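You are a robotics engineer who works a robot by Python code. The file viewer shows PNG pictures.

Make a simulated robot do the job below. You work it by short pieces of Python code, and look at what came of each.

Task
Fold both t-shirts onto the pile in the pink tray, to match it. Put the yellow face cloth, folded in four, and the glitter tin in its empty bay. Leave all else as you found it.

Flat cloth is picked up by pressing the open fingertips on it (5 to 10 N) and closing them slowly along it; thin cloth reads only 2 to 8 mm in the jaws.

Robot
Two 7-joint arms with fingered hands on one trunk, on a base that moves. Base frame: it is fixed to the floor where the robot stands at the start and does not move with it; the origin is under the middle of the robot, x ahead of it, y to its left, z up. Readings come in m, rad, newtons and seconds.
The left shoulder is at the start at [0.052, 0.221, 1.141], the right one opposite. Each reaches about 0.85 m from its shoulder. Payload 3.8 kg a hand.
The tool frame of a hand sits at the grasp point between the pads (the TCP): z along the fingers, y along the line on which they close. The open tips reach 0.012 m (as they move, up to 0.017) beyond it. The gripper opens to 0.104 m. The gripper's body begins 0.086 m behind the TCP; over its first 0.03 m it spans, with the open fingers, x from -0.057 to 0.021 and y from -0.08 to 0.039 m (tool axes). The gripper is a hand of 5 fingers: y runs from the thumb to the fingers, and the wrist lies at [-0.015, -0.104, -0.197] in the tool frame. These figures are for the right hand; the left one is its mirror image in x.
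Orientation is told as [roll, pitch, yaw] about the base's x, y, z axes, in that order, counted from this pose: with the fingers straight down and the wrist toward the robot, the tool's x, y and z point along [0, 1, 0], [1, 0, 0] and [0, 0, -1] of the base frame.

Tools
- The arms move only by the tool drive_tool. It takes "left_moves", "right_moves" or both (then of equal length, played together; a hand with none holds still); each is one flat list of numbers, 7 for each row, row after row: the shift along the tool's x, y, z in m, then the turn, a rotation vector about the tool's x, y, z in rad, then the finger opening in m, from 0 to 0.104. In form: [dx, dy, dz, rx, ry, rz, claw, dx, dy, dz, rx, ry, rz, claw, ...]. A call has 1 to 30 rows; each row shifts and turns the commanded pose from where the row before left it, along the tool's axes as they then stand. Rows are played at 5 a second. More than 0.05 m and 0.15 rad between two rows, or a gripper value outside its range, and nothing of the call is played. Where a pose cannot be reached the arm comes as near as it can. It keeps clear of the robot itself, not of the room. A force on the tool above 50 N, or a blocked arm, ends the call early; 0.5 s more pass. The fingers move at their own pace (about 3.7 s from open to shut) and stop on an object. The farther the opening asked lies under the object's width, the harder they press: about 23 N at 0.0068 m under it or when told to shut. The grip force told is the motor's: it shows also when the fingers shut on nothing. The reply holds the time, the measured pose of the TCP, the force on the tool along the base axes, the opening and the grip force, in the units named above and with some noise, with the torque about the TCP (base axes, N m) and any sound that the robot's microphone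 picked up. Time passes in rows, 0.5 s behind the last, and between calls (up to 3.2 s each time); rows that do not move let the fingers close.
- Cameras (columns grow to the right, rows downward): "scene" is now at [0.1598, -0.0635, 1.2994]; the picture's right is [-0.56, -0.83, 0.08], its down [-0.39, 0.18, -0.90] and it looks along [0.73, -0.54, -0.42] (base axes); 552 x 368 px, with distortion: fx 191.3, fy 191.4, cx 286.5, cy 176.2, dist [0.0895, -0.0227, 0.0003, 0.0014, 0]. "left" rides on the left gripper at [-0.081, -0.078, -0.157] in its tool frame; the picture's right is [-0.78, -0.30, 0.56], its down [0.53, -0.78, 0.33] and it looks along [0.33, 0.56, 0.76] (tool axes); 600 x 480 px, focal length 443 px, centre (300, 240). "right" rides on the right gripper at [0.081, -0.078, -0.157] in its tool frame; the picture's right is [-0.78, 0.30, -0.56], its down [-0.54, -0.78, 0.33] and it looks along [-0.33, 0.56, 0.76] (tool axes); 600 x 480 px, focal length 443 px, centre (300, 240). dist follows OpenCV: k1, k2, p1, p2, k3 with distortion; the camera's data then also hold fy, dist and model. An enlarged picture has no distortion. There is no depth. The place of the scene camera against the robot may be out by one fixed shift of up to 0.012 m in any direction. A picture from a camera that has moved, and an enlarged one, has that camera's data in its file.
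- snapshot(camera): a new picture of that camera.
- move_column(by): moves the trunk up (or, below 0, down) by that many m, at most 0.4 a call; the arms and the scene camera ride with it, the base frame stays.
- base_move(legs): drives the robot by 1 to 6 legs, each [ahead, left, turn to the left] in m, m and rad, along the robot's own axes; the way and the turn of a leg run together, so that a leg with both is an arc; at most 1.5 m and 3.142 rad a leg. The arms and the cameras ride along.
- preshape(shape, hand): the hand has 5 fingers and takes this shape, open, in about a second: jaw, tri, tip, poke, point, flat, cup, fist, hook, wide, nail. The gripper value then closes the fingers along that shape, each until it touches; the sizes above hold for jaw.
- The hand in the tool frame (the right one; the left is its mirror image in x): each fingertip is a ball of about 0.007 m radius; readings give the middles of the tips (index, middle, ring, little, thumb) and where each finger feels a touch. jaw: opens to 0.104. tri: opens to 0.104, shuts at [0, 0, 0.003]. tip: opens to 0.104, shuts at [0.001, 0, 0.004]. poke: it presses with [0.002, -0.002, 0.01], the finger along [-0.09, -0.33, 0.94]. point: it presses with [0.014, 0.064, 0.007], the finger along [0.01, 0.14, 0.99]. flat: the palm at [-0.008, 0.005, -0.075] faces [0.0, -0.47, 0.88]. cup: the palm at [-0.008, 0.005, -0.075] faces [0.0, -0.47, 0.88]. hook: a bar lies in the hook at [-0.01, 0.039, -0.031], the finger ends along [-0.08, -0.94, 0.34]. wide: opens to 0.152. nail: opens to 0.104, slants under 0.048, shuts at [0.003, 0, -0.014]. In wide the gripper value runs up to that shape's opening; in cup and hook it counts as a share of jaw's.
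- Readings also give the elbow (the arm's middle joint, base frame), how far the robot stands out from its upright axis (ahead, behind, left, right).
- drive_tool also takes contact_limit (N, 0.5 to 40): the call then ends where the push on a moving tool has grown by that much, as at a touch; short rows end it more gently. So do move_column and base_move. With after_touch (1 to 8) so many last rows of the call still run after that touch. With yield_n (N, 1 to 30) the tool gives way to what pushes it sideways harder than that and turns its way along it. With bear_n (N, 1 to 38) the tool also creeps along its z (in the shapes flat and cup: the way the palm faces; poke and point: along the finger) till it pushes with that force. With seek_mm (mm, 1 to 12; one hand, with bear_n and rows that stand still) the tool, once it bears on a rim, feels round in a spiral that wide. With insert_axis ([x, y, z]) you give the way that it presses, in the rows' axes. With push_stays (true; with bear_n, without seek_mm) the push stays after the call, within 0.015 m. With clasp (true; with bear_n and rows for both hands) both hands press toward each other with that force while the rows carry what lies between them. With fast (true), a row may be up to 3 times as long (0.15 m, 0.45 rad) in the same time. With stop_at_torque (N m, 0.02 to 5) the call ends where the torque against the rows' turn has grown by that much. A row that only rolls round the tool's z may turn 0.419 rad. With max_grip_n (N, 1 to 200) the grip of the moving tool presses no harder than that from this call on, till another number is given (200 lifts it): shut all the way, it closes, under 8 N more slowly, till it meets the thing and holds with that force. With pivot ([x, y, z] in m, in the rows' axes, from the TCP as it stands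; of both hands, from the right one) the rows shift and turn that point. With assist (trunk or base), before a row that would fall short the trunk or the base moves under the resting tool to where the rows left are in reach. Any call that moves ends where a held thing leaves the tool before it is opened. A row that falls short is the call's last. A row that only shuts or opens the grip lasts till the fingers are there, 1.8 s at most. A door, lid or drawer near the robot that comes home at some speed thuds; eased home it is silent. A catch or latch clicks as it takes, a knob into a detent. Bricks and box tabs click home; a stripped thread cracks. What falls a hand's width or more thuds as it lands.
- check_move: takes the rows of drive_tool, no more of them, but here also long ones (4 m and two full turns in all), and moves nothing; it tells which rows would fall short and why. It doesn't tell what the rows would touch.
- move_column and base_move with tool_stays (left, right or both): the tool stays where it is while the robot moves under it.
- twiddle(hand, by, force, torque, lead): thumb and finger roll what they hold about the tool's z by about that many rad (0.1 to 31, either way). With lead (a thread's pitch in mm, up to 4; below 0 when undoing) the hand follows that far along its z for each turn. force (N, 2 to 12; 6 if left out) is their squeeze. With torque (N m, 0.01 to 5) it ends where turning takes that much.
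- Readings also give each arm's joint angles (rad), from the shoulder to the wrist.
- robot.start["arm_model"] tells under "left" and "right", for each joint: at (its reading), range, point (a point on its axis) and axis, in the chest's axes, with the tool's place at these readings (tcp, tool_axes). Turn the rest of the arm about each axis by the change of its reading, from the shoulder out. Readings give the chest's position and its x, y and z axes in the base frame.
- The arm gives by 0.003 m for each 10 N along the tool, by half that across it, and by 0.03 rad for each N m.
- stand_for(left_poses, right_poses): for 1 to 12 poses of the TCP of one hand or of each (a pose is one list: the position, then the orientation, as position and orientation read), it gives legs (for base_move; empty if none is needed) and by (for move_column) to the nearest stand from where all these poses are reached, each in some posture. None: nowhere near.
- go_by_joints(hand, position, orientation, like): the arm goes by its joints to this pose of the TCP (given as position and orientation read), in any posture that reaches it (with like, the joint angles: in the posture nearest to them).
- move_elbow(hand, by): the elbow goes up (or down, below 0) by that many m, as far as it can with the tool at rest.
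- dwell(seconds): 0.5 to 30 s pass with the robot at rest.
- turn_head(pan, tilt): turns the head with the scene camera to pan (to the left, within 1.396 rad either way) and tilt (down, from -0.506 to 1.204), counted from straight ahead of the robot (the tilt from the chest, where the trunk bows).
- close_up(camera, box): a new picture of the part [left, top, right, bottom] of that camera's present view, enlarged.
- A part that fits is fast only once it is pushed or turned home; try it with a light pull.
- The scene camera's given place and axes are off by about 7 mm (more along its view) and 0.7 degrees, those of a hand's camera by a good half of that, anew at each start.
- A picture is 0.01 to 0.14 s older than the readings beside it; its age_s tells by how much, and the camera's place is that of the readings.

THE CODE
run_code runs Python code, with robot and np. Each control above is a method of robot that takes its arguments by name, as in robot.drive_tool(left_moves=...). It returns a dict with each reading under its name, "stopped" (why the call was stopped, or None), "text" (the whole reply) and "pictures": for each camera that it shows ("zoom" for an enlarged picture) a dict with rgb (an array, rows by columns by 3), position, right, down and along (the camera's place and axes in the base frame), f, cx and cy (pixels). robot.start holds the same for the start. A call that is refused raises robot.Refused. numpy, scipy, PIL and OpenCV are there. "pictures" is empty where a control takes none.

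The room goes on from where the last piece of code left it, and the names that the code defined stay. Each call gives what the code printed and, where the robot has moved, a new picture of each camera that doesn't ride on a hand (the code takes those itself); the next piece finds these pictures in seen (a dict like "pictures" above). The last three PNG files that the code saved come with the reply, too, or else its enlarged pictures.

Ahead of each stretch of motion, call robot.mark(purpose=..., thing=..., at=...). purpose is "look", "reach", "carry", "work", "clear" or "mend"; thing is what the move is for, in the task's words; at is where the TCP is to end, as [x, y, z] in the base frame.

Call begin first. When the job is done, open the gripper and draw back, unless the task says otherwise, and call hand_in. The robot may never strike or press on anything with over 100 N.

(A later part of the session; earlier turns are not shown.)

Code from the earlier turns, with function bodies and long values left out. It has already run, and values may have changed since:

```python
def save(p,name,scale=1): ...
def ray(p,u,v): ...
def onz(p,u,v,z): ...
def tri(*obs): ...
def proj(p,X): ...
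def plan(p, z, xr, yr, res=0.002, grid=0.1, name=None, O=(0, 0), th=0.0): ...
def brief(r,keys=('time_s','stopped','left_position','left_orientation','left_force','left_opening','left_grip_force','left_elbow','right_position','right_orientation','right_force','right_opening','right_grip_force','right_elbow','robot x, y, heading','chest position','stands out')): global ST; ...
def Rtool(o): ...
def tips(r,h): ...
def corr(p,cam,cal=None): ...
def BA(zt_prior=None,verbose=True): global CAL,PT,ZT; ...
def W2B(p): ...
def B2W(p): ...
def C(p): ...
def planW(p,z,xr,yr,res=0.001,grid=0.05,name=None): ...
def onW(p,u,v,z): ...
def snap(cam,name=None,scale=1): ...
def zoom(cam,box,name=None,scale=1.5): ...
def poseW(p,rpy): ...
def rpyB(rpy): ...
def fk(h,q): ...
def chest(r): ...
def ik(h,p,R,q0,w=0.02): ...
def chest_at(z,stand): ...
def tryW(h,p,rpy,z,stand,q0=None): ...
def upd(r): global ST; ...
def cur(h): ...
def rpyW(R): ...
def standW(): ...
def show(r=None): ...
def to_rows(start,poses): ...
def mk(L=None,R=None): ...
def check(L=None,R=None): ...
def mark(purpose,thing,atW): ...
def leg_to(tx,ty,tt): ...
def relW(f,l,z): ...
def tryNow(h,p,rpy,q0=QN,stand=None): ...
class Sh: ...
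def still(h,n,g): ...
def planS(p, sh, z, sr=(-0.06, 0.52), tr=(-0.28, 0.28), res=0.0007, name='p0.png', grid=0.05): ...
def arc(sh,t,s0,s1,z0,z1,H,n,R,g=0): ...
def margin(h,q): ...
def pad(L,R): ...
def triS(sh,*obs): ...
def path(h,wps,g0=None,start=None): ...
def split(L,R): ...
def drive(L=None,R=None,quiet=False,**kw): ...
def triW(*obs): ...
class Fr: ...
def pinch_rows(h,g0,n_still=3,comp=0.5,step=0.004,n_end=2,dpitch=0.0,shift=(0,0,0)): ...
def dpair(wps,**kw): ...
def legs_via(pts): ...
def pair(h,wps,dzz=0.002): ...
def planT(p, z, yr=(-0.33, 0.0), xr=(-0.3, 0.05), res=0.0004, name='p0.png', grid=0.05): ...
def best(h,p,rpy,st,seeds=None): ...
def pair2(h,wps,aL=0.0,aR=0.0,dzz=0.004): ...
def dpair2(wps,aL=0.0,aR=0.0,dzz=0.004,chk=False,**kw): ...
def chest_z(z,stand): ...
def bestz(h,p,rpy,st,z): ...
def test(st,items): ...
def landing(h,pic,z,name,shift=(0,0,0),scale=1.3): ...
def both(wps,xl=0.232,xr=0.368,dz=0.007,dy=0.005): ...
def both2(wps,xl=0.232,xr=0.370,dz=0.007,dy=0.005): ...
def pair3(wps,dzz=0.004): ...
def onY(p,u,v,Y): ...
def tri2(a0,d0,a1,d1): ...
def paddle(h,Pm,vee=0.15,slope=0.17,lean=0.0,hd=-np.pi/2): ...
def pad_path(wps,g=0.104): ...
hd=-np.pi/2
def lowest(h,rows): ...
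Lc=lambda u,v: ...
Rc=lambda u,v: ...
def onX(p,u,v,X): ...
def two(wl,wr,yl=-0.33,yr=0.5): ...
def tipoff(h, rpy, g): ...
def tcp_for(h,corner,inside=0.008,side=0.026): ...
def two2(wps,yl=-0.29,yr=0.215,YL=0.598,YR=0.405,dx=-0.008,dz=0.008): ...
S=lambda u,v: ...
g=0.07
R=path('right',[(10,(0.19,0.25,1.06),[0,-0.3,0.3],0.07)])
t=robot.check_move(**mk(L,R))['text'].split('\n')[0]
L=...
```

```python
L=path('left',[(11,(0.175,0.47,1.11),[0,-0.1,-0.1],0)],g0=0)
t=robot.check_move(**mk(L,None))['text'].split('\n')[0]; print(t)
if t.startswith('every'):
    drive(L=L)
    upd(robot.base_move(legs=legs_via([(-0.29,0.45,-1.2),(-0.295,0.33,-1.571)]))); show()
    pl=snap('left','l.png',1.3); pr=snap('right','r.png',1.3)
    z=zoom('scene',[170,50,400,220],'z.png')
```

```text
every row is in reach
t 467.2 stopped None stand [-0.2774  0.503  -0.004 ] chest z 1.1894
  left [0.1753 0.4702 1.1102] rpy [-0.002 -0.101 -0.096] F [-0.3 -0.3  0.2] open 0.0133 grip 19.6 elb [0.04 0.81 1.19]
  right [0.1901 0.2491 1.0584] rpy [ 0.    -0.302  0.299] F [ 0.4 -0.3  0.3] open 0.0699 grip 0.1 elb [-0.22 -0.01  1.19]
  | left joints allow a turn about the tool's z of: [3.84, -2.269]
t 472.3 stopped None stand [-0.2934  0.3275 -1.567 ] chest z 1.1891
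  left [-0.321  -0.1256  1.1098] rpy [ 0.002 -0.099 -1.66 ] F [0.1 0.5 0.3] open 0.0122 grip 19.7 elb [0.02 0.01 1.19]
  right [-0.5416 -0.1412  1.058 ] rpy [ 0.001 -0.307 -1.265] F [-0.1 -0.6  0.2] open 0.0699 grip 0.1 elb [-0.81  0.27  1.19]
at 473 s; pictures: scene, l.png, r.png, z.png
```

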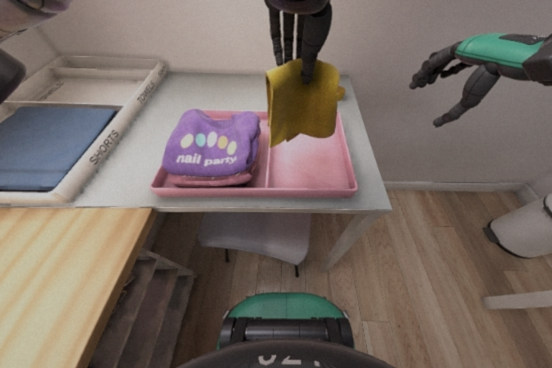

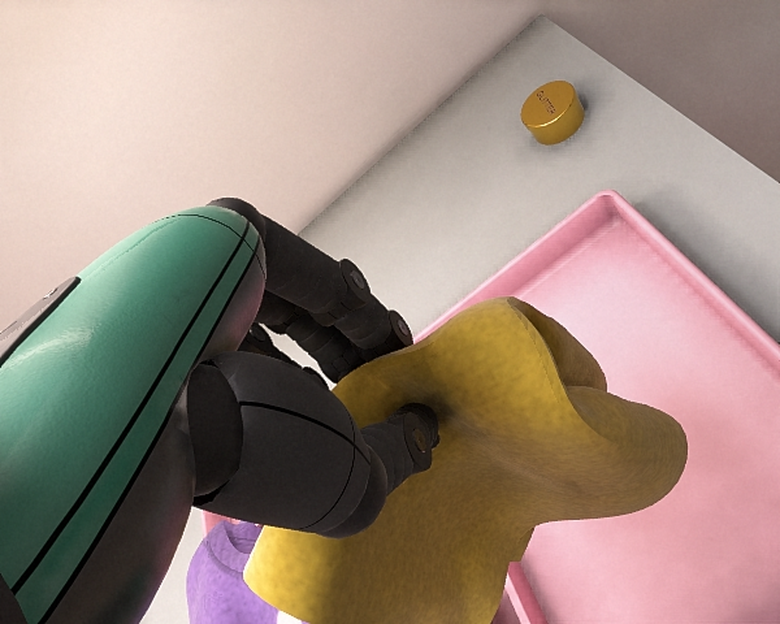

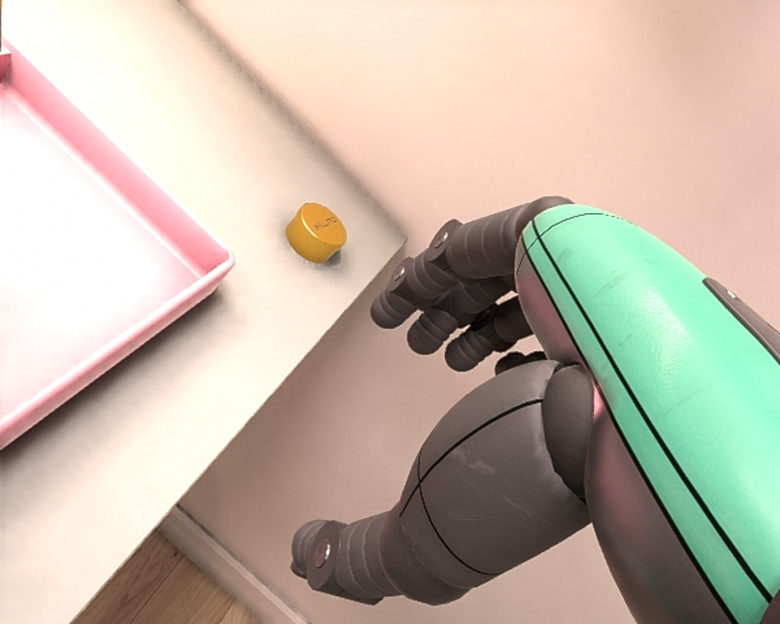

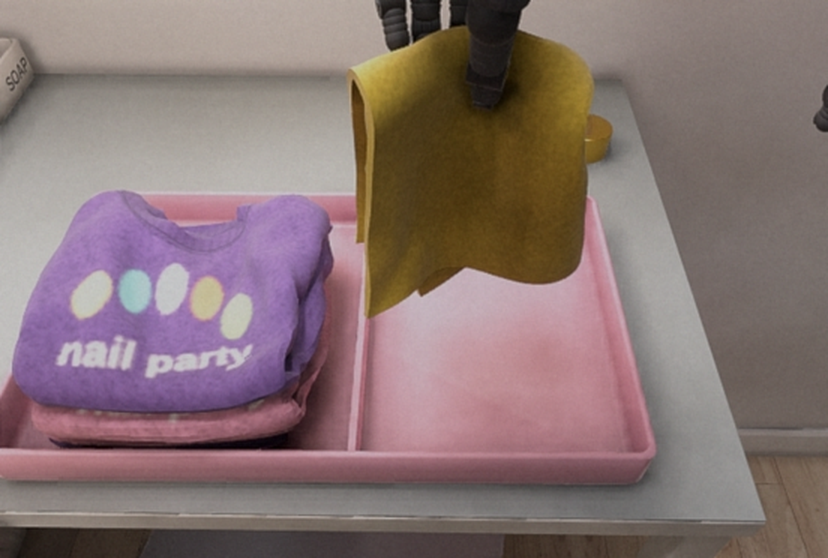

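```python
S=lambda u,v:(z,u/1.5,v/1.5); Lc=lambda u,v:(pl,u/1.3,v/1.3); Rc=lambda u,v:(pr,u/1.3,v/1.3)
print('rim BR',triW(Lc(608,192),Rc(233,260)),onW(z,594/1.5,196/1.5,0.91))
print('floor BR',triW(Lc(612,222),Rc(200,277)),onW(pl,612/1.3,222/1.3,0.872),onW(pr,200/1.3,277/1.3,0.88))
print('rim FR',onW(z,652/1.5,455/1.5,0.91),'rim front inner',onW(z,500/1.5,451/1.5,0.91),'divider',onW(z,355/1.5,448/1.5,0.905),onW(z,361/1.5,250/1.5,0.905))
print('floor right',onW(z,622/1.5,448/1.5,0.877),'floor back',onW(z,340/1.5,224/1.5,0.877))
print('tin top',triW(Lc(549,103),Rc(324,222)),triW(S(590,127),Lc(549,103),Rc(324,222)))
print('cloth corner',onY(z,367/1.5,318/1.5,-0.09),onY(z,545/1.5,283/1.5,-0.125),onY(z,349/1.5,70/1.5,-0.10),onY(z,590/1.5,75/1.5,-0.13))
zl=zoom('left',[385,50,465,120],'l.png',1.0); zr=zoom('right',[205,145,285,215],'r.png',1.0)
```

```text
rim BR (array([-0.4415, -0.3046,  0.9177]), array([0.0008, 0.0008])) [-0.4485 -0.3115  0.91  ]
floor BR (array([-0.4322, -0.3014,  0.8892]), array([0.0021, 0.0021])) [-0.4352 -0.3166  0.872 ] [-0.4292 -0.308   0.88  ]
rim FR [-0.4461 -0.0347  0.91  ] rim front inner [-0.3451 -0.0371  0.91  ] divider [-0.2473 -0.0418  0.905 ] [-0.2392 -0.2424  0.905 ]
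floor right [-0.4391 -0.0608  0.877 ] floor back [-0.2128 -0.312   0.877 ]
tin top (array([-0.458 , -0.4181,  0.919 ]), array([0.0008, 0.0008])) (array([-0.4586, -0.4195,  0.9161]), array([0.0031, 0.0019, 0.0016]))
cloth corner [-0.258  -0.09    0.9815] [-0.3735 -0.125   0.9787] [-0.2594 -0.1     1.1302] [-0.375 -0.13   1.113]
at 474 s; pictures: l.png, r.png
```

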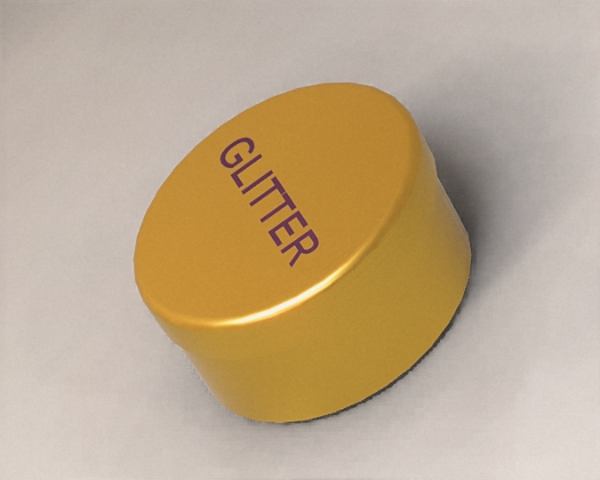

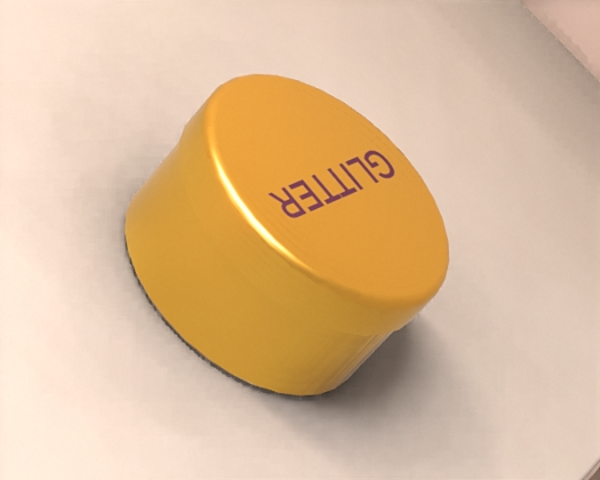

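```python
mark('carry','yellow face cloth',(-0.347,-0.248,0.9))
xc=-0.347
L=path('left',[(5,(xc,-0.118,0.997),[0,-0.08,hd],0),(3,(xc,-0.153,0.976),[0,0.0,hd],0),(3,(xc,-0.192,0.948),[0,0.1,hd],0),(3,(xc,-0.226,0.919),[0,0.2,hd],0),(2,(xc,-0.246,0.901),[0,0.25,hd],0)],g0=0)
t=robot.check_move(**mk(L,None))['text'].split('\n')[0]; print(t)
if t.startswith('every'):
    drive(L=L)
    pl=snap('left','l.png',1.3); pr=snap('right','r.png',1.0)
    z=zoom('scene',[240,90,380,205],'z.png')
```

```text
every row is in reach
t 477.9 stopped None stand [-0.2934  0.3276 -1.567 ] chest z 1.189
  left [-0.3474 -0.2452  0.902 ] rpy [ 0.002  0.245 -1.572] F [-0.5  0.8  0.7] open 0.0118 grip 19.9 elb [-0.07  0.01  1.12]
  right [-0.541  -0.1402  1.0588] rpy [ 0.    -0.309 -1.265] F [-0.1 -0.4  0.3] open 0.0699 grip 0.0 elb [-0.81  0.27  1.19]
  | left joints allow a turn about the tool's z of: [1.396, -0.873]
at 478 s; pictures: scene, l.png, r.png, z.png
```

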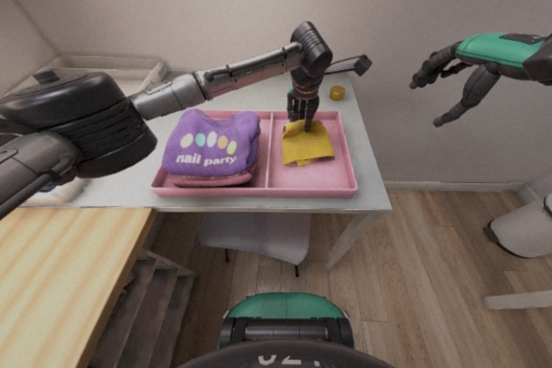

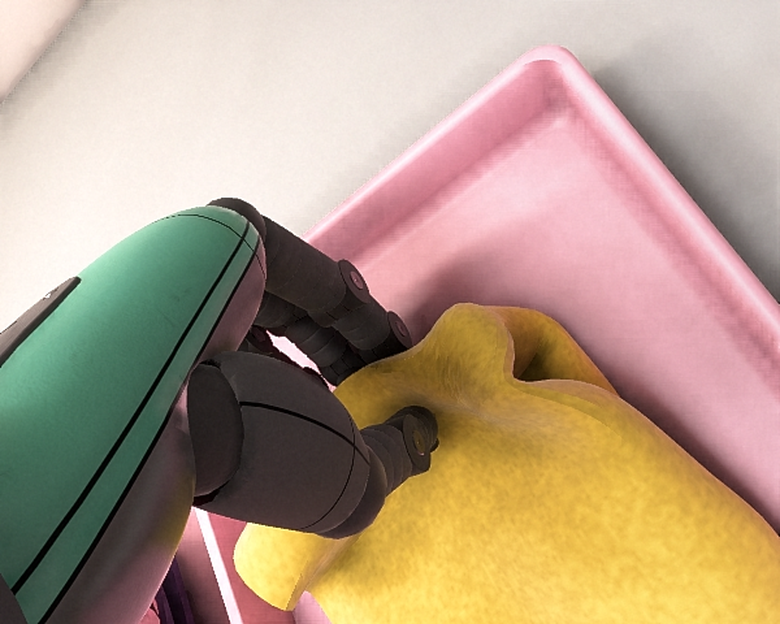

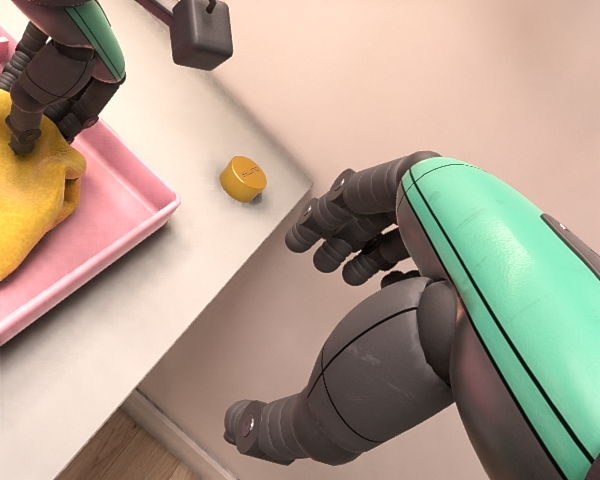

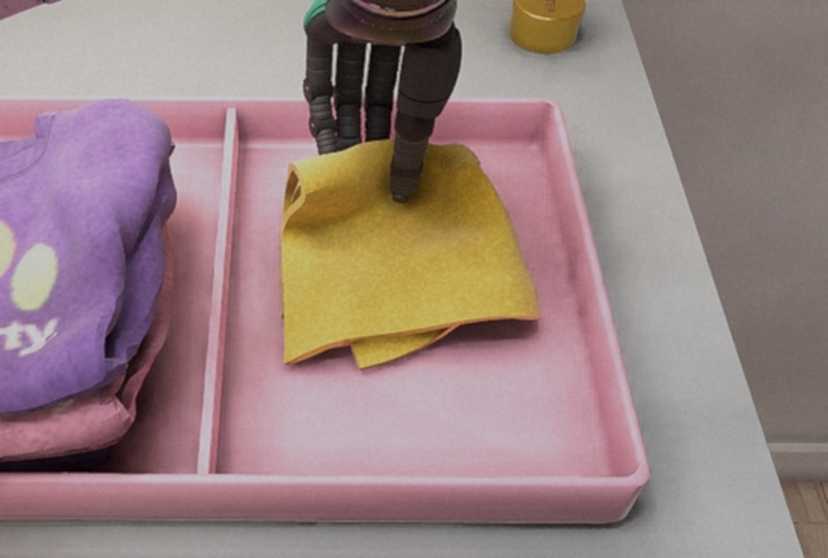

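```python
mark('clear','yellow face cloth',(-0.2,-0.15,1.08))
L=path('left',[(1,None,None,0.022),(2,(xc,-0.245,0.902),[0,0.2,hd],0.032),(3,(xc,-0.272,0.925),[0,0.1,hd],0.036),(2,(xc+0.005,-0.28,0.965),[0,0.0,hd],0.04),(3,(-0.3,-0.24,1.05),[0,-0.1,hd],0.05),(5,(-0.08,-0.12,1.08),[0,-0.25,hd-0.1],0.06)],g0=0.012)
t=robot.check_move(**mk(L,None))['text'].split('\n')[0]; print(t)
if t.startswith('every'):
    drive(L=L)
    pl=snap('left','l.png',1.0); pr=snap('right','r.png',1.0)
    z=zoom('scene',[250,95,370,200],'z.png',2)
```

```text
every row is in reach
t 483.1 stopped None stand [-0.2933  0.3277 -1.567 ] chest z 1.19
  left [-0.0795 -0.1203  1.0794] rpy [-0.005 -0.248 -1.67 ] F [-0.4  0.4  0.1] open 0.0611 grip 0.1 elb [0.21 0.22 1.18]
  right [-0.541  -0.1401  1.0588] rpy [ 0.001 -0.309 -1.265] F [ 0.1 -0.4  0. ] open 0.0699 grip 0.1 elb [-0.81  0.27  1.19]
  | left joints allow a turn about the tool's z of: [3.84, -1.92]
at 483 s; pictures: scene, l.png, r.png, z.png
```

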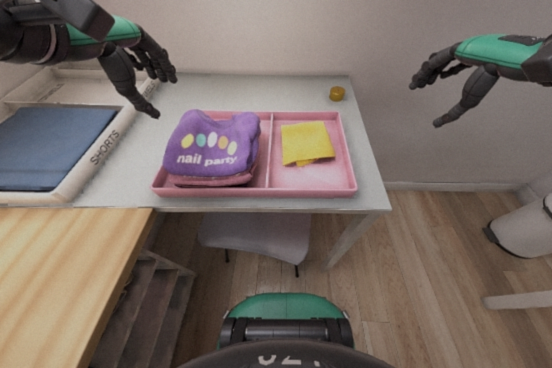

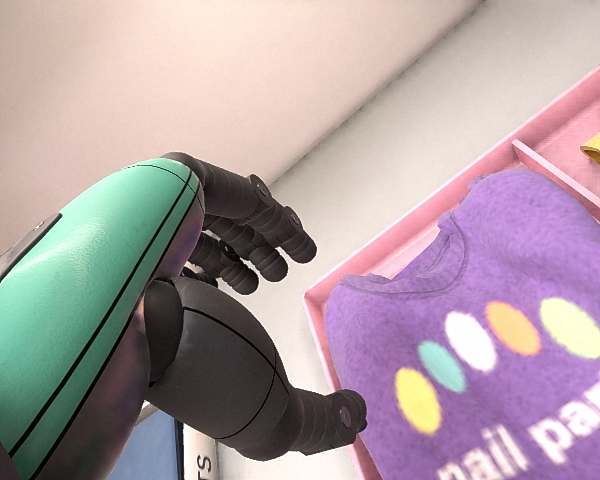

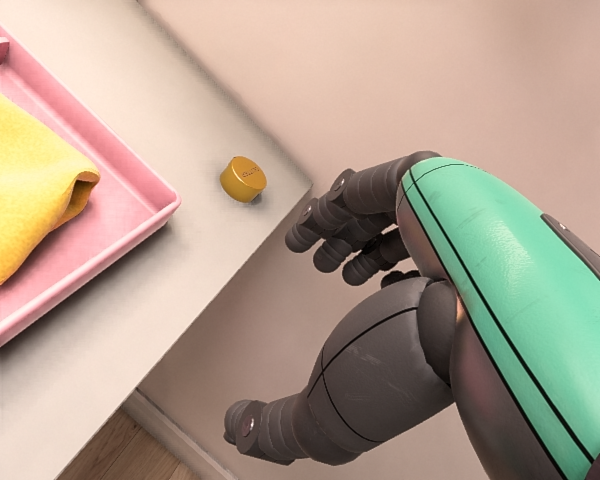

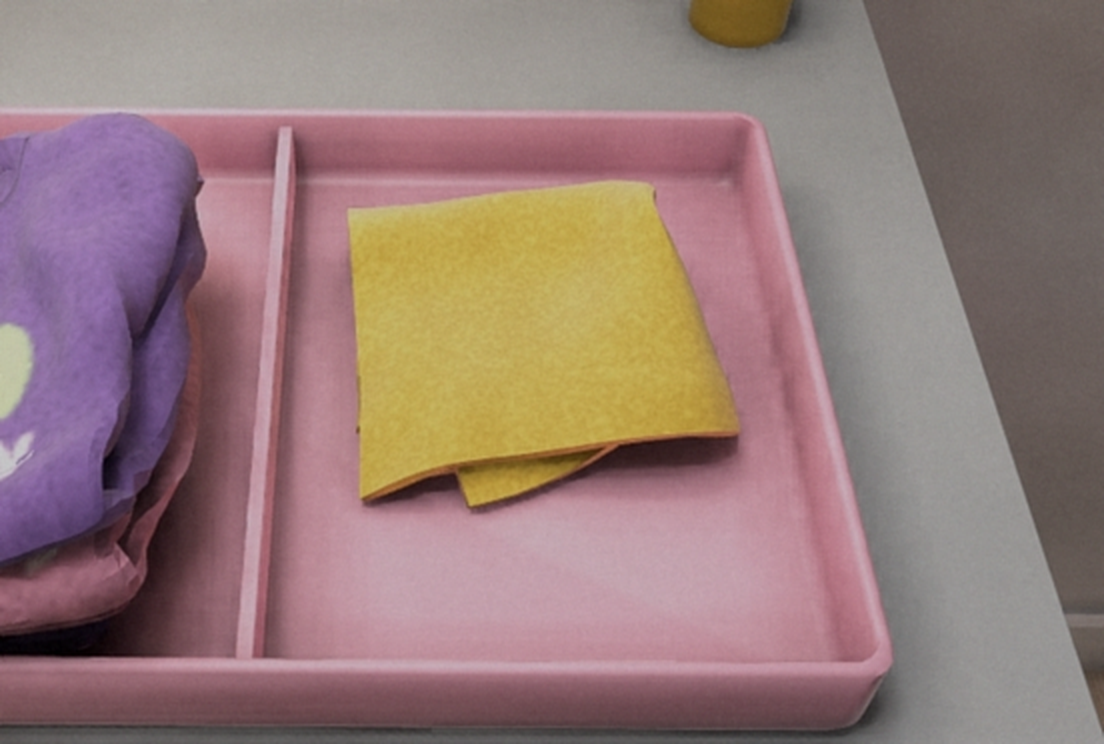

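```python
for nm,u,v,zz in [('top corner',362,498,0.882),('2nd corner',470,507,0.881),('bottom corner',358,432,0.881),('near right',738,434,0.893),('far right',654,186,0.90),('far left',349,211,0.895)]:
    print(nm,onW(z,u/2,v/2,zz))
planT(z,0.887,name='p0.png',xr=(-0.47,-0.22),yr=(-0.33,-0.02))
zr=zoom('right',[0,60,200,300],'r.png',1.3)
```

```text
top corner [-0.2811 -0.1236  0.882 ]
2nd corner [-0.3207 -0.1205  0.881 ]
bottom corner [-0.279  -0.1565  0.881 ]
near right [-0.4198 -0.146   0.893 ]
far right [-0.4013 -0.2774  0.9   ]
far left [-0.2732 -0.2668  0.895 ]
at 483 s; pictures: p0.png, r.png
```

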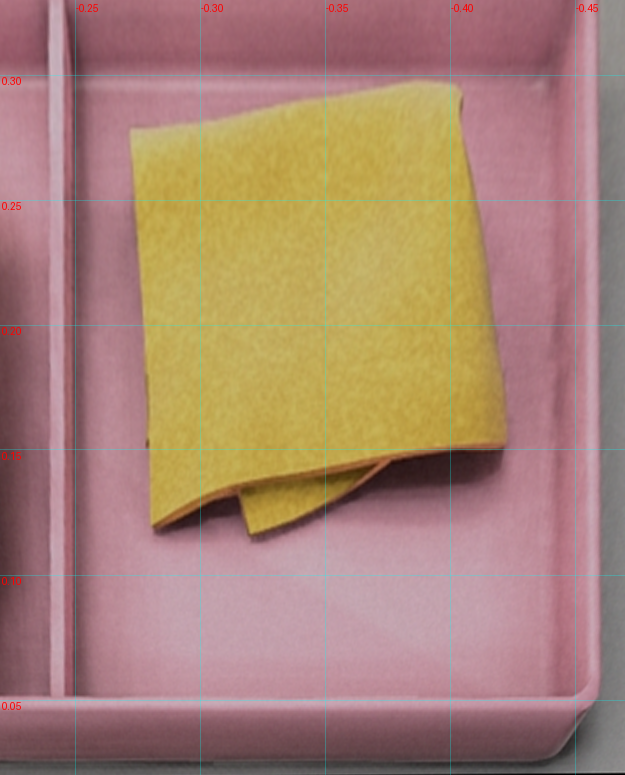

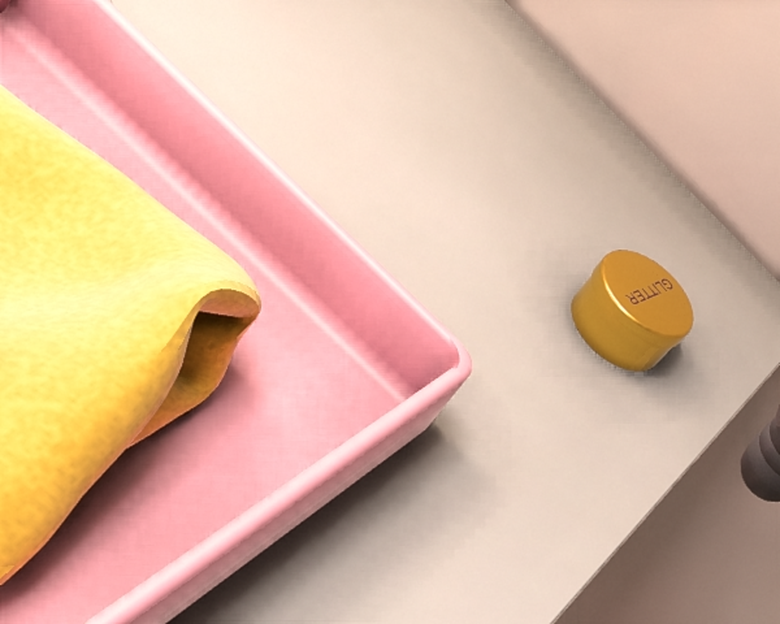

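```python
Z=lambda u,v,zz: onW(zr,u/1.3,v/1.3,zz)
for zt in (0.902,0.905,0.908):
    a,b=Z(612,251,zt),Z(686,332,zt); print(zt,'top centre',Z(648,292,zt),'dia',np.linalg.norm(a-b))
for zb in (0.872,0.876):
    P=np.array([Z(u,v,zb) for u,v in [(572,310),(580,335),(600,357),(625,369),(648,368)]])[:,:2]
    A=np.c_[2*P,np.ones(len(P))]; s=np.linalg.lstsq(A,(P**2).sum(1),rcond=None)[0]; print(zb,'base',s[:2],np.sqrt(s[2]+s[0]**2+s[1]**2))
for pt,al in((-0.12,0.0),(-0.12,0.15),(-0.18,0.1)):
    R=path('right',[(8,(-0.463,-0.42,0.95),[0,pt,hd+al],0.07),(4,(-0.461,-0.442,0.889),[0,pt,hd+al],0.07)])
    print(pt,al,robot.check_move(**mk(None,R))['text'].split('\n')[0])
```

```text
0.902 top centre [-0.4562 -0.4412  0.902 ] dia 0.04899172729606595
0.905 top centre [-0.4567 -0.4365  0.905 ] dia 0.04847211331781188
0.908 top centre [-0.4573 -0.4318  0.908 ] dia 0.04795249933955787
0.872 base [-0.4564 -0.4441] 0.022910174853447464
0.876 base [-0.457  -0.4384] 0.022617256955272926
-0.12 0.0 every row is in reach
-0.12 0.15 every row is in reach
-0.18 0.1 every row is in reach
at 483 s; pictures: scene
```

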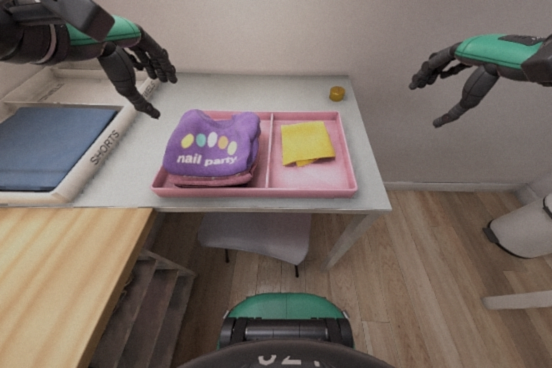

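```python
mark('reach','glitter tin',(-0.455,-0.44,0.889))
R=path('right',[(5,(-0.475,-0.35,1.0),[0,-0.18,hd+0.12],0.07),(5,(-0.455,-0.438,0.93),[0,-0.1,hd+0.03],0.07)])
t=robot.check_move(**mk(None,R))['text'].split('\n')[0]; print(t)
if t.startswith('every'):
    drive(R=R)
    pr=snap('right'); landing('right',pr,0.885,'r.png')
    z=zoom('scene',[305,65,375,120],'z.png')
```

```text
every row is in reach
t 486.1 stopped None stand [-0.2933  0.3277 -1.567 ] chest z 1.1889
  left [-0.0791 -0.1207  1.0792] rpy [-0.005 -0.246 -1.669] F [-0.2  0.2  0.6] open 0.0611 grip 0.1 elb [0.21 0.22 1.18]
  right [-0.4546 -0.4383  0.9294] rpy [ 0.002 -0.099 -1.536] F [-0.2 -0.2  0.2] open 0.0699 grip 0.0 elb [-0.56  0.    1.13]
  | right joints allow a turn about the tool's z of: [0.524, -0.349]
right [[-0.448, -0.48], [-0.464, -0.481], [-0.481, -0.48], [-0.495, -0.479], [-0.455, -0.395]]
at 486 s; pictures: scene, r.png, z.png
```

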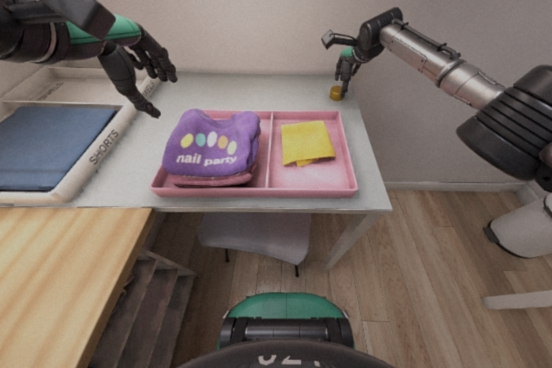

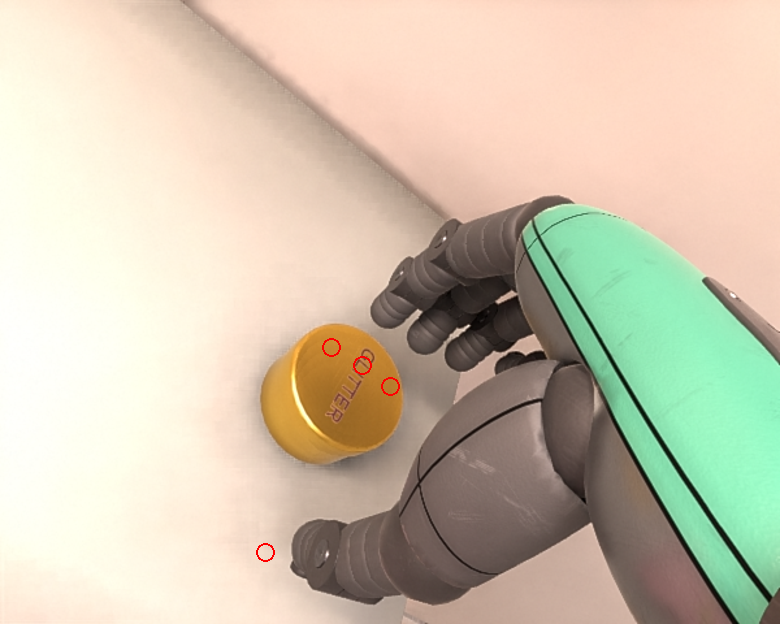

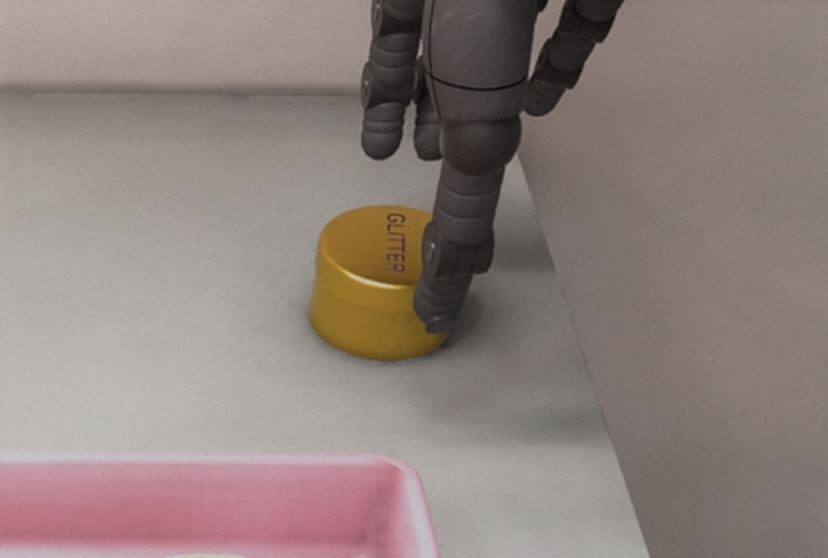

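```python
X,e=triW((pr,349/1.3,387/1.3),(zr,648/1.3,292/1.3)); print(X,e)
for zt in (0.9,0.904): print(onW(pr,349/1.3,387/1.3,zt))
P=np.array([onW(pr,u/1.3,v/1.3,0.874) for u,v in [(264,385),(262,408),(272,436),(295,458),(325,464)]])[:,:2]
A=np.c_[2*P,np.ones(len(P))]; s=np.linalg.lstsq(A,(P**2).sum(1),rcond=None)[0]; print('base',s[:2],np.sqrt(s[2]+s[0]**2+s[1]**2))
```

```text
[-0.4563 -0.4616  0.8915] [0.0031 0.0031]
[-0.4556 -0.4586  0.9   ]
[-0.4539 -0.456   0.904 ]
base [-0.4552 -0.4582] 0.023863413627861724
at 486 s; pictures: none, as the robot has not moved
```

```python
p,R_=cur('right'); T=p+np.array(ST['right_fingertips'])@R_.T
uv=proj(C(z),np.array([W2B(q) for q in T]))*1.5; print(np.round(T,3)); print(np.round(uv))
uv=proj(C(pr),np.array([W2B(q) for q in T]))*1.3; print(np.round(uv))
print('scene tin top',onW(z,390/1.5,245/1.5,0.902),'base front',onW(z,383/1.5,360/1.5,0.872))
print(triW((pr,349/1.3,387/1.3),(z,390/1.5,245/1.5)))
print('thumb',triW((pr,313/1.3,548/1.3),(z,438/1.5,305/1.5)),'index',triW((pr,389/1.3,310/1.3),(z,381/1.5,139/1.5)))
```

```text
[[-0.448 -0.48   0.929]
 [-0.464 -0.481  0.93 ]
 [-0.481 -0.48   0.932]
 [-0.495 -0.479  0.945]
 [-0.455 -0.395  0.922]]
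[[347.  98.]
 [396.  95.]
 [447.  90.]
 [501.  53.]
 [403. 262.]]
[[392. 304.]
 [427. 326.]
 [462. 349.]
 [512. 360.]
 [321. 539.]]
scene tin top [-0.4618 -0.4382  0.902 ] base front [-0.4629 -0.4186  0.872 ]
(array([-0.4675, -0.472 ,  0.8806]), array([0.0035, 0.0035]))
thumb (array([-0.4671, -0.3985,  0.9035]), array([0.0041, 0.0041])) index (array([-0.4639, -0.5034,  0.9013]), array([0.0041, 0.0041]))
at 486 s; pictures: none, as the robot has not moved
```

```python
print(triW((pr,349/1.3,387/1.3),(z,(390-34.5)/1.5,(245-42)/1.5)))
print(triW((pr,352/1.3,381/1.3),(z,(390-34.5)/1.5,(245-42)/1.5)))
print('thumb',triW((pr,313/1.3,548/1.3),(z,(438-34.5)/1.5,(305-42)/1.5)),'index',triW((pr,389/1.3,310/1.3),(z,(381-34.5)/1.5,(139-42)/1.5)))
```

```text
(array([-0.4515, -0.453 ,  0.9083]), array([0.0005, 0.0005]))
(array([-0.4528, -0.4577,  0.9057]), array([0.0006, 0.0006]))
thumb (array([-0.4541, -0.3918,  0.9234]), array([0.0007, 0.0007])) index (array([-0.4457, -0.4736,  0.9329]), array([0.0002, 0.0002]))
at 486 s; pictures: none, as the robot has not moved
```

```python
for pt in (-0.1,-0.14,-0.18):
    R=path('right',[(2,(-0.4515,-0.454,0.92),[0,pt,hd+0.03],0.07),(3,(-0.4515,-0.455,0.893),[0,pt,hd+0.03],0.07)])
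    t=robot.check_move(**mk(None,R))['text'].split('\n')[0]; print(pt,t)
    if t.startswith('every'): break
if t.startswith('every'):
    drive(R=R,contact_limit=6)
    pr=snap('right','r.png',1.3); z=zoom('scene',[305,65,375,120],'z.png')
```

```text
-0.1 right hand would fall short: row 5 (row 5: the arm is stretched; short by 0.008 m and 0.0 rad; the last pose is in reach with the trunk moved by -0.15 m; with assist the robot looks for a place from which the rows are in reach)
-0.14 every row is in reach
t 488.5 stopped None stand [-0.2934  0.3276 -1.567 ] chest z 1.1895
  left [-0.0793 -0.1206  1.0791] rpy [-0.005 -0.246 -1.669] F [0.1 0.4 0.4] open 0.0611 grip 0.1 elb [0.21 0.22 1.18]
  right [-0.4517 -0.4536  0.8928] rpy [-0.005 -0.14  -1.543] F [-0.1 -0.4  0.4] open 0.0699 grip 0.1 elb [-0.5  -0.    1.13]
  | right joints allow a turn about the tool's z of: [0.175, 0.0]
at 488 s; pictures: scene, r.png, z.png
```

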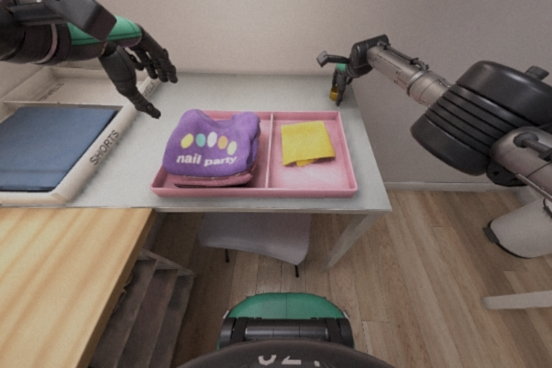

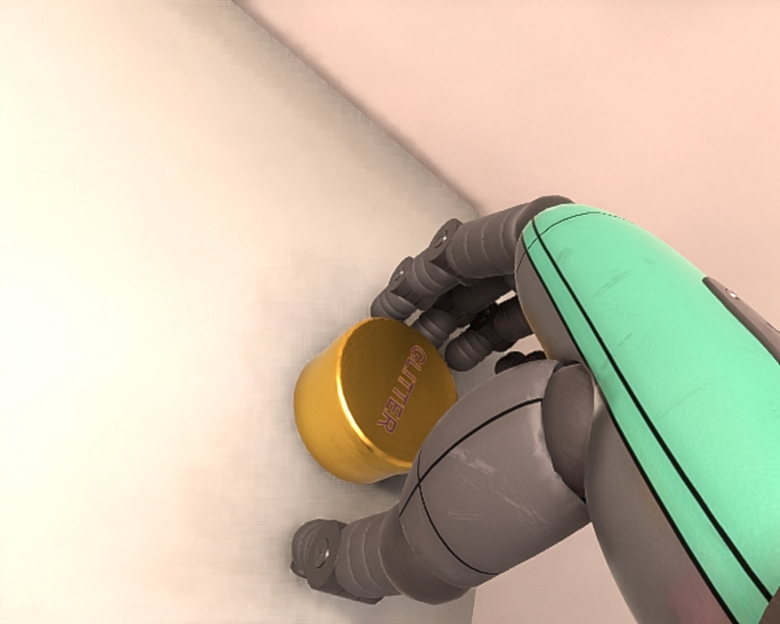

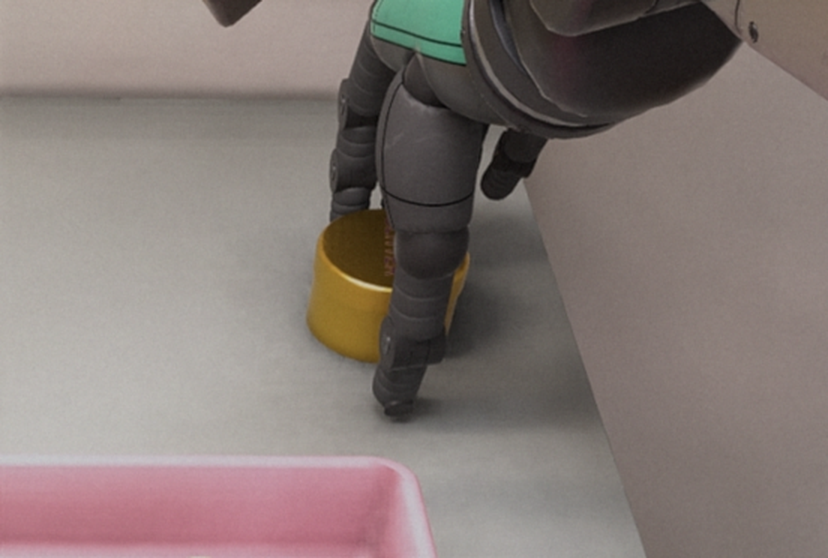

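```python
p,R_=cur('right'); T=p+np.array(ST['right_fingertips'])@R_.T; print(np.round(T,4))
for zt in (0.9,0.904,0.908):
    P=np.array([onW(pr,u/1.3,v/1.3,zt) for u,v in [(375,318),(348,335),(337,372),(346,415),(372,448),(405,464),(456,398),(445,360),(415,329)]])[:,:2]
    A=np.c_[2*P,np.ones(len(P))]; s=np.linalg.lstsq(A,(P**2).sum(1),rcond=None)[0]; print(zt,'top',s[:2],np.sqrt(s[2]+s[0]**2+s[1]**2))
for zt in (0.872,0.876,0.88):
    P=np.array([onW(pr,u/1.3,v/1.3,zt) for u,v in [(298,382),(294,410),(304,445),(330,474),(362,484)]])[:,:2]
    A=np.c_[2*P,np.ones(len(P))]; s=np.linalg.lstsq(A,(P**2).sum(1),rcond=None)[0]; print(zt,'base',s[:2],np.sqrt(s[2]+s[0]**2+s[1]**2))
print(ST['text'].split('right_grip_force')[1][:400])
```

```text
[[-0.4451 -0.4954  0.8943]
 [-0.4614 -0.4964  0.8951]
 [-0.478  -0.4954  0.8972]
 [-0.4922 -0.4933  0.9102]
 [-0.4523 -0.4109  0.8835]]
0.9 top [-0.4552 -0.4612] 0.025407891123206156
0.904 top [-0.4529 -0.458 ] 0.024666706064438812
0.908 top [-0.4506 -0.4548] 0.02392552100565873
0.872 base [-0.4551 -0.4605] 0.024420542458050244
0.876 base [-0.4532 -0.4579] 0.023828960851095794
0.88 base [-0.4513 -0.4553] 0.023237379244131995
: 0.1
right_shape: jaw
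right_fingertips: [[0.0055, 0.0418, 0.0043], [-0.0108, 0.0425, 0.0037], [-0.0274, 0.0413, 0.0015], [-0.0416, 0.0406, -0.0116], [0.0006, -0.0435, 0.0033]]
right_joint angles: [1.44, 0.051, -1.155, 0.239, 0.949, -0.665, 0.243]
right_elbow: [0.5541, -0.0931, 1.1297]
right joints allow a turn about the tool's z of: [0.175, 0.0]
trunk travel left (down, up): [-0.261, 0.195]
robot
at 488 s; pictures: none, as the robot has not moved
```

```python
p,R_=cur('right')
drive(R=path('right',[(5,None,None,0.04),(2,None,None,0.03),(1,None,None,0.03)]),max_grip_n=10)
pr=snap('right','r.png',1.3); z=zoom('scene',[305,65,375,120],'z.png')
print([l for l in ST['text'].split('\n') if l.startswith('right_f') or 'touch' in l])
```

```text
t 491.2 stopped None stand [-0.2934  0.3276 -1.567 ] chest z 1.1895
  left [-0.0794 -0.1206  1.0792] rpy [-0.005 -0.246 -1.669] F [0.2 0.3 0.3] open 0.0611 grip 0.0 elb [0.21 0.22 1.18]
  right [-0.4515 -0.4537  0.8929] rpy [-0.005 -0.14  -1.543] F [ 0.  -0.6  0.3] open 0.0451 grip 9.9 elb [-0.5  -0.    1.13]
  | left_mean force: [-0.27, 0.27, 0.34] | right_mean force: [0.38, -0.16, 0.43] | right_touch: [[0.0036, 0.0257, 0.0027], [-0.0095, 0.0279, 0.0027], -, -, [-0.0024, -0.0228, 0.0025]] | right joints allow a turn about the tool's z of: [0.175, 0.0]
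['right_force: [0.6, -0.2, 0.3]', 'right_ft_torque: [0.05, 0.09, 0.01]', 'right_fingertips: [[0.006, 0.0299, 0.0034], [-0.0103, 0.0332, 0.004], [-0.0268, 0.0259, 0.001], [-0.0413, 0.0277, -0.0124], [-0.0007, -0.0278, 0.0037]]', 'right_touch: [[0.0036, 0.0257, 0.0027], [-0.0095, 0.0279, 0.0027], -, -, [-0.0024, -0.0228, 0.0025]]']
at 491 s; pictures: scene, r.png, z.png
```

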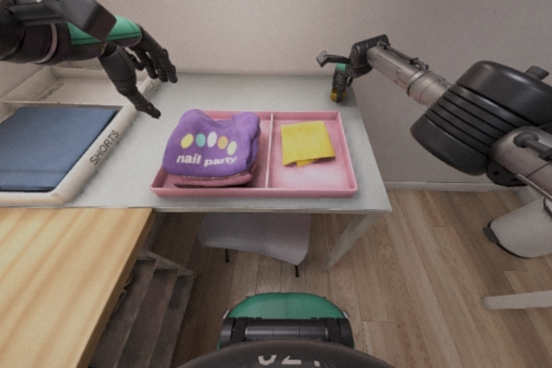

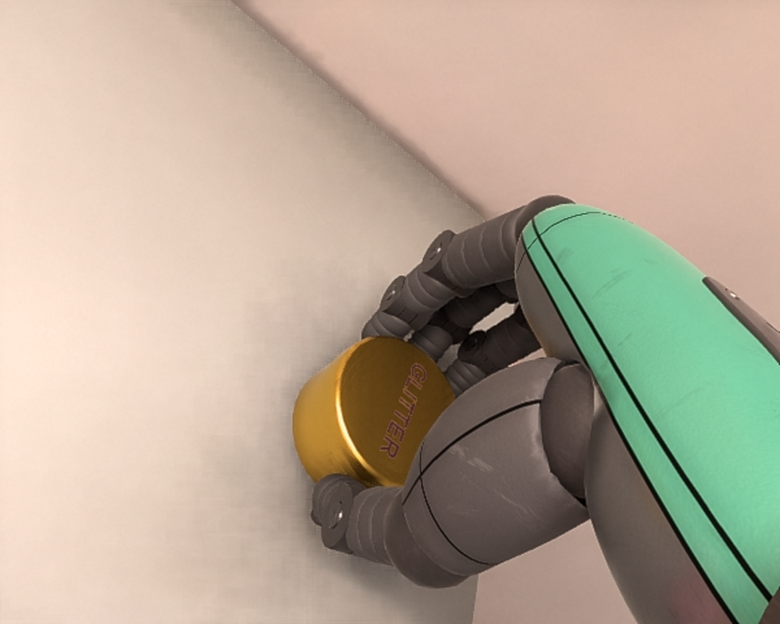

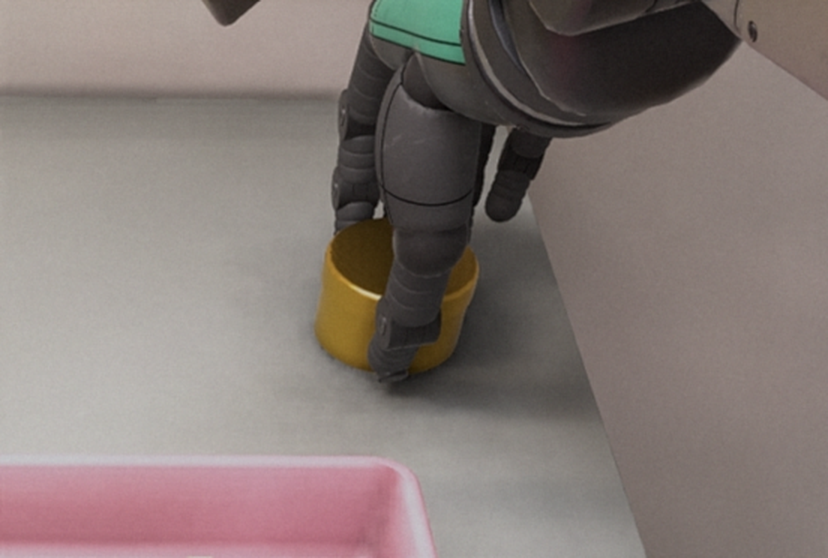

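```python
mark('carry','glitter tin',(-0.37,-0.084,0.893))
R=path('right',[(3,(-0.449,-0.44,0.935),[0,-0.14,hd+0.08],0.03),(5,(-0.41,-0.28,0.975),[0,-0.14,hd+0.7],0.03),(5,(-0.375,-0.11,0.96),[0,-0.14,hd+1.4],0.03),(3,(-0.37,-0.085,0.93),[0,-0.14,hd+1.58],0.03)],g0=0.03)
R2=R+path('right',[(3,(-0.37,-0.085,0.888),None,0.03)],start=R[-1][:2],g0=0.03)
t=robot.check_move(**mk(None,R2))['text'].split('\n')[0]; print(t)
if t.startswith('every'):
    drive(R=R)
    pr=snap('right','r.png',1.3); z=zoom('scene',[260,120,400,220],'z.png')
```

```text
every row is in reach
t 495.0 stopped None stand [-0.2934  0.3276 -1.567 ] chest z 1.1892
  left [-0.0794 -0.1206  1.0793] rpy [-0.005 -0.246 -1.669] F [-0.   0.3  0.5] open 0.0611 grip 0.0 elb [0.21 0.22 1.18]
  right [-0.3694 -0.0858  0.9302] rpy [ 0.003 -0.143  0.006] F [ 0.1 -0.1 -0.6] open 0.0451 grip 10.3 elb [-0.74  0.13  1.09]
  | right_touch: [[0.0041, 0.0258, 0.0031], [-0.0094, 0.0286, 0.0015], -, -, [-0.0019, -0.0229, 0.003]] | right joints allow a turn about the tool's z of: [3.142, -2.618]
at 495 s; pictures: scene, r.png, z.png
```

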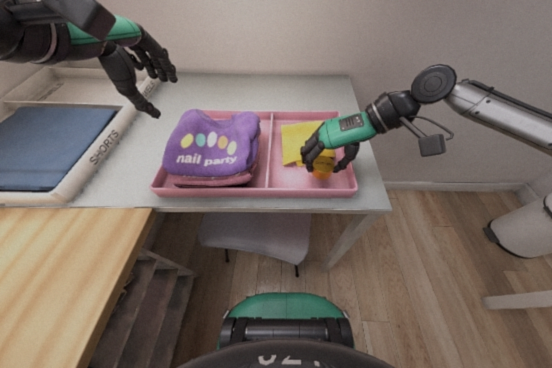

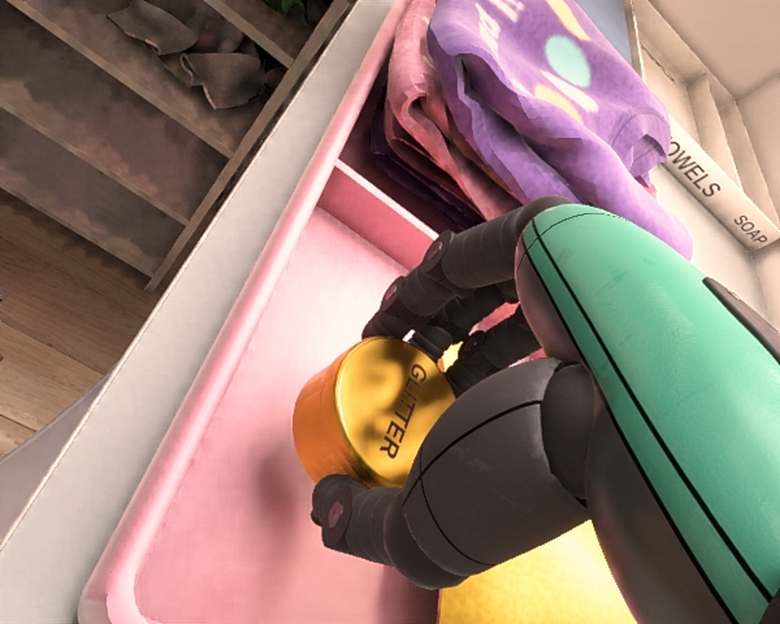

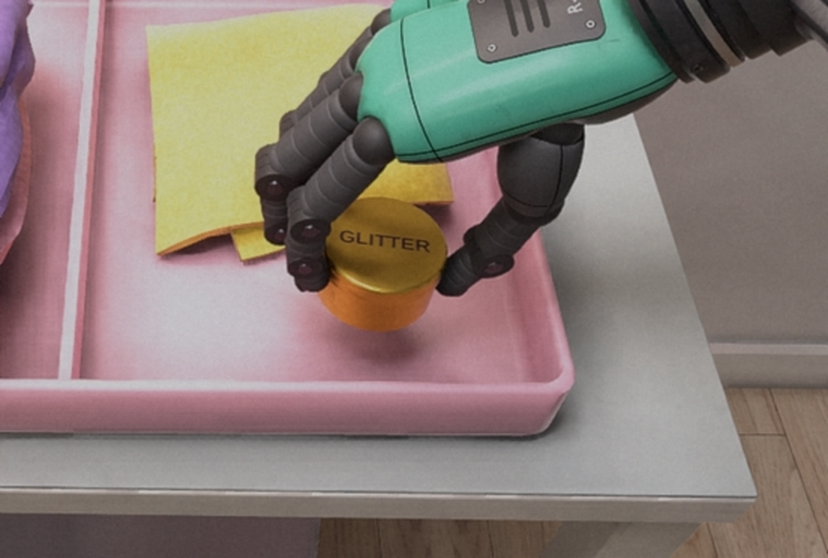

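```python
print('front floor line',onW(pr,318/1.3,208/1.3,0.88),onW(pr,135/1.3,590/1.3,0.88),'cloth corner',onW(pr,440/1.3,590/1.3,0.893))
R=path('right',[(2,(-0.358,-0.085,0.912),None,0.03),(5,(-0.357,-0.085,0.887),None,0.03)],g0=0.03)
drive(R=R,contact_limit=2.5)
pr=snap('right','r.png',1.3); z=zoom('scene',[260,120,400,220],'z.png')
```

```text
front floor line [-0.2497 -0.0489  0.88  ] [-0.434  -0.0506  0.88  ] cloth corner [-0.3988 -0.1517  0.893 ]
t 497.5 stopped stopped in row 7 (right hand): the force on the tool changed by as much as was asked; the commanded pose now lies on the row's line, as far along as the tool got stand [-0.2934  0.3276 -1.567 ] chest z 1.1892
  left [-0.0793 -0.1207  1.0791] rpy [-0.005 -0.246 -1.669] F [0.1 0.4 0.4] open 0.0611 grip 0.0 elb [0.21 0.22 1.18]
  right [-0.3574 -0.085   0.8948] rpy [ 0.003 -0.145  0.004] F [ 0.1 -0.2 -0.5] open 0.0451 grip 10.3 elb [-0.73  0.12  1.07]
  | right_touch: [[0.0038, 0.026, 0.0031], [-0.0098, 0.0271, 0.0019], -, -, [-0.002, -0.0234, 0.0026]] | right joints allow a turn about the tool's z of: [3.142, -2.618] | stopped in row 7 (right hand): the force on the tool changed by as much as was asked; the commanded pose now lies on the row's line, as far along as the tool got
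at 497 s; pictures: scene, r.png, z.png
```

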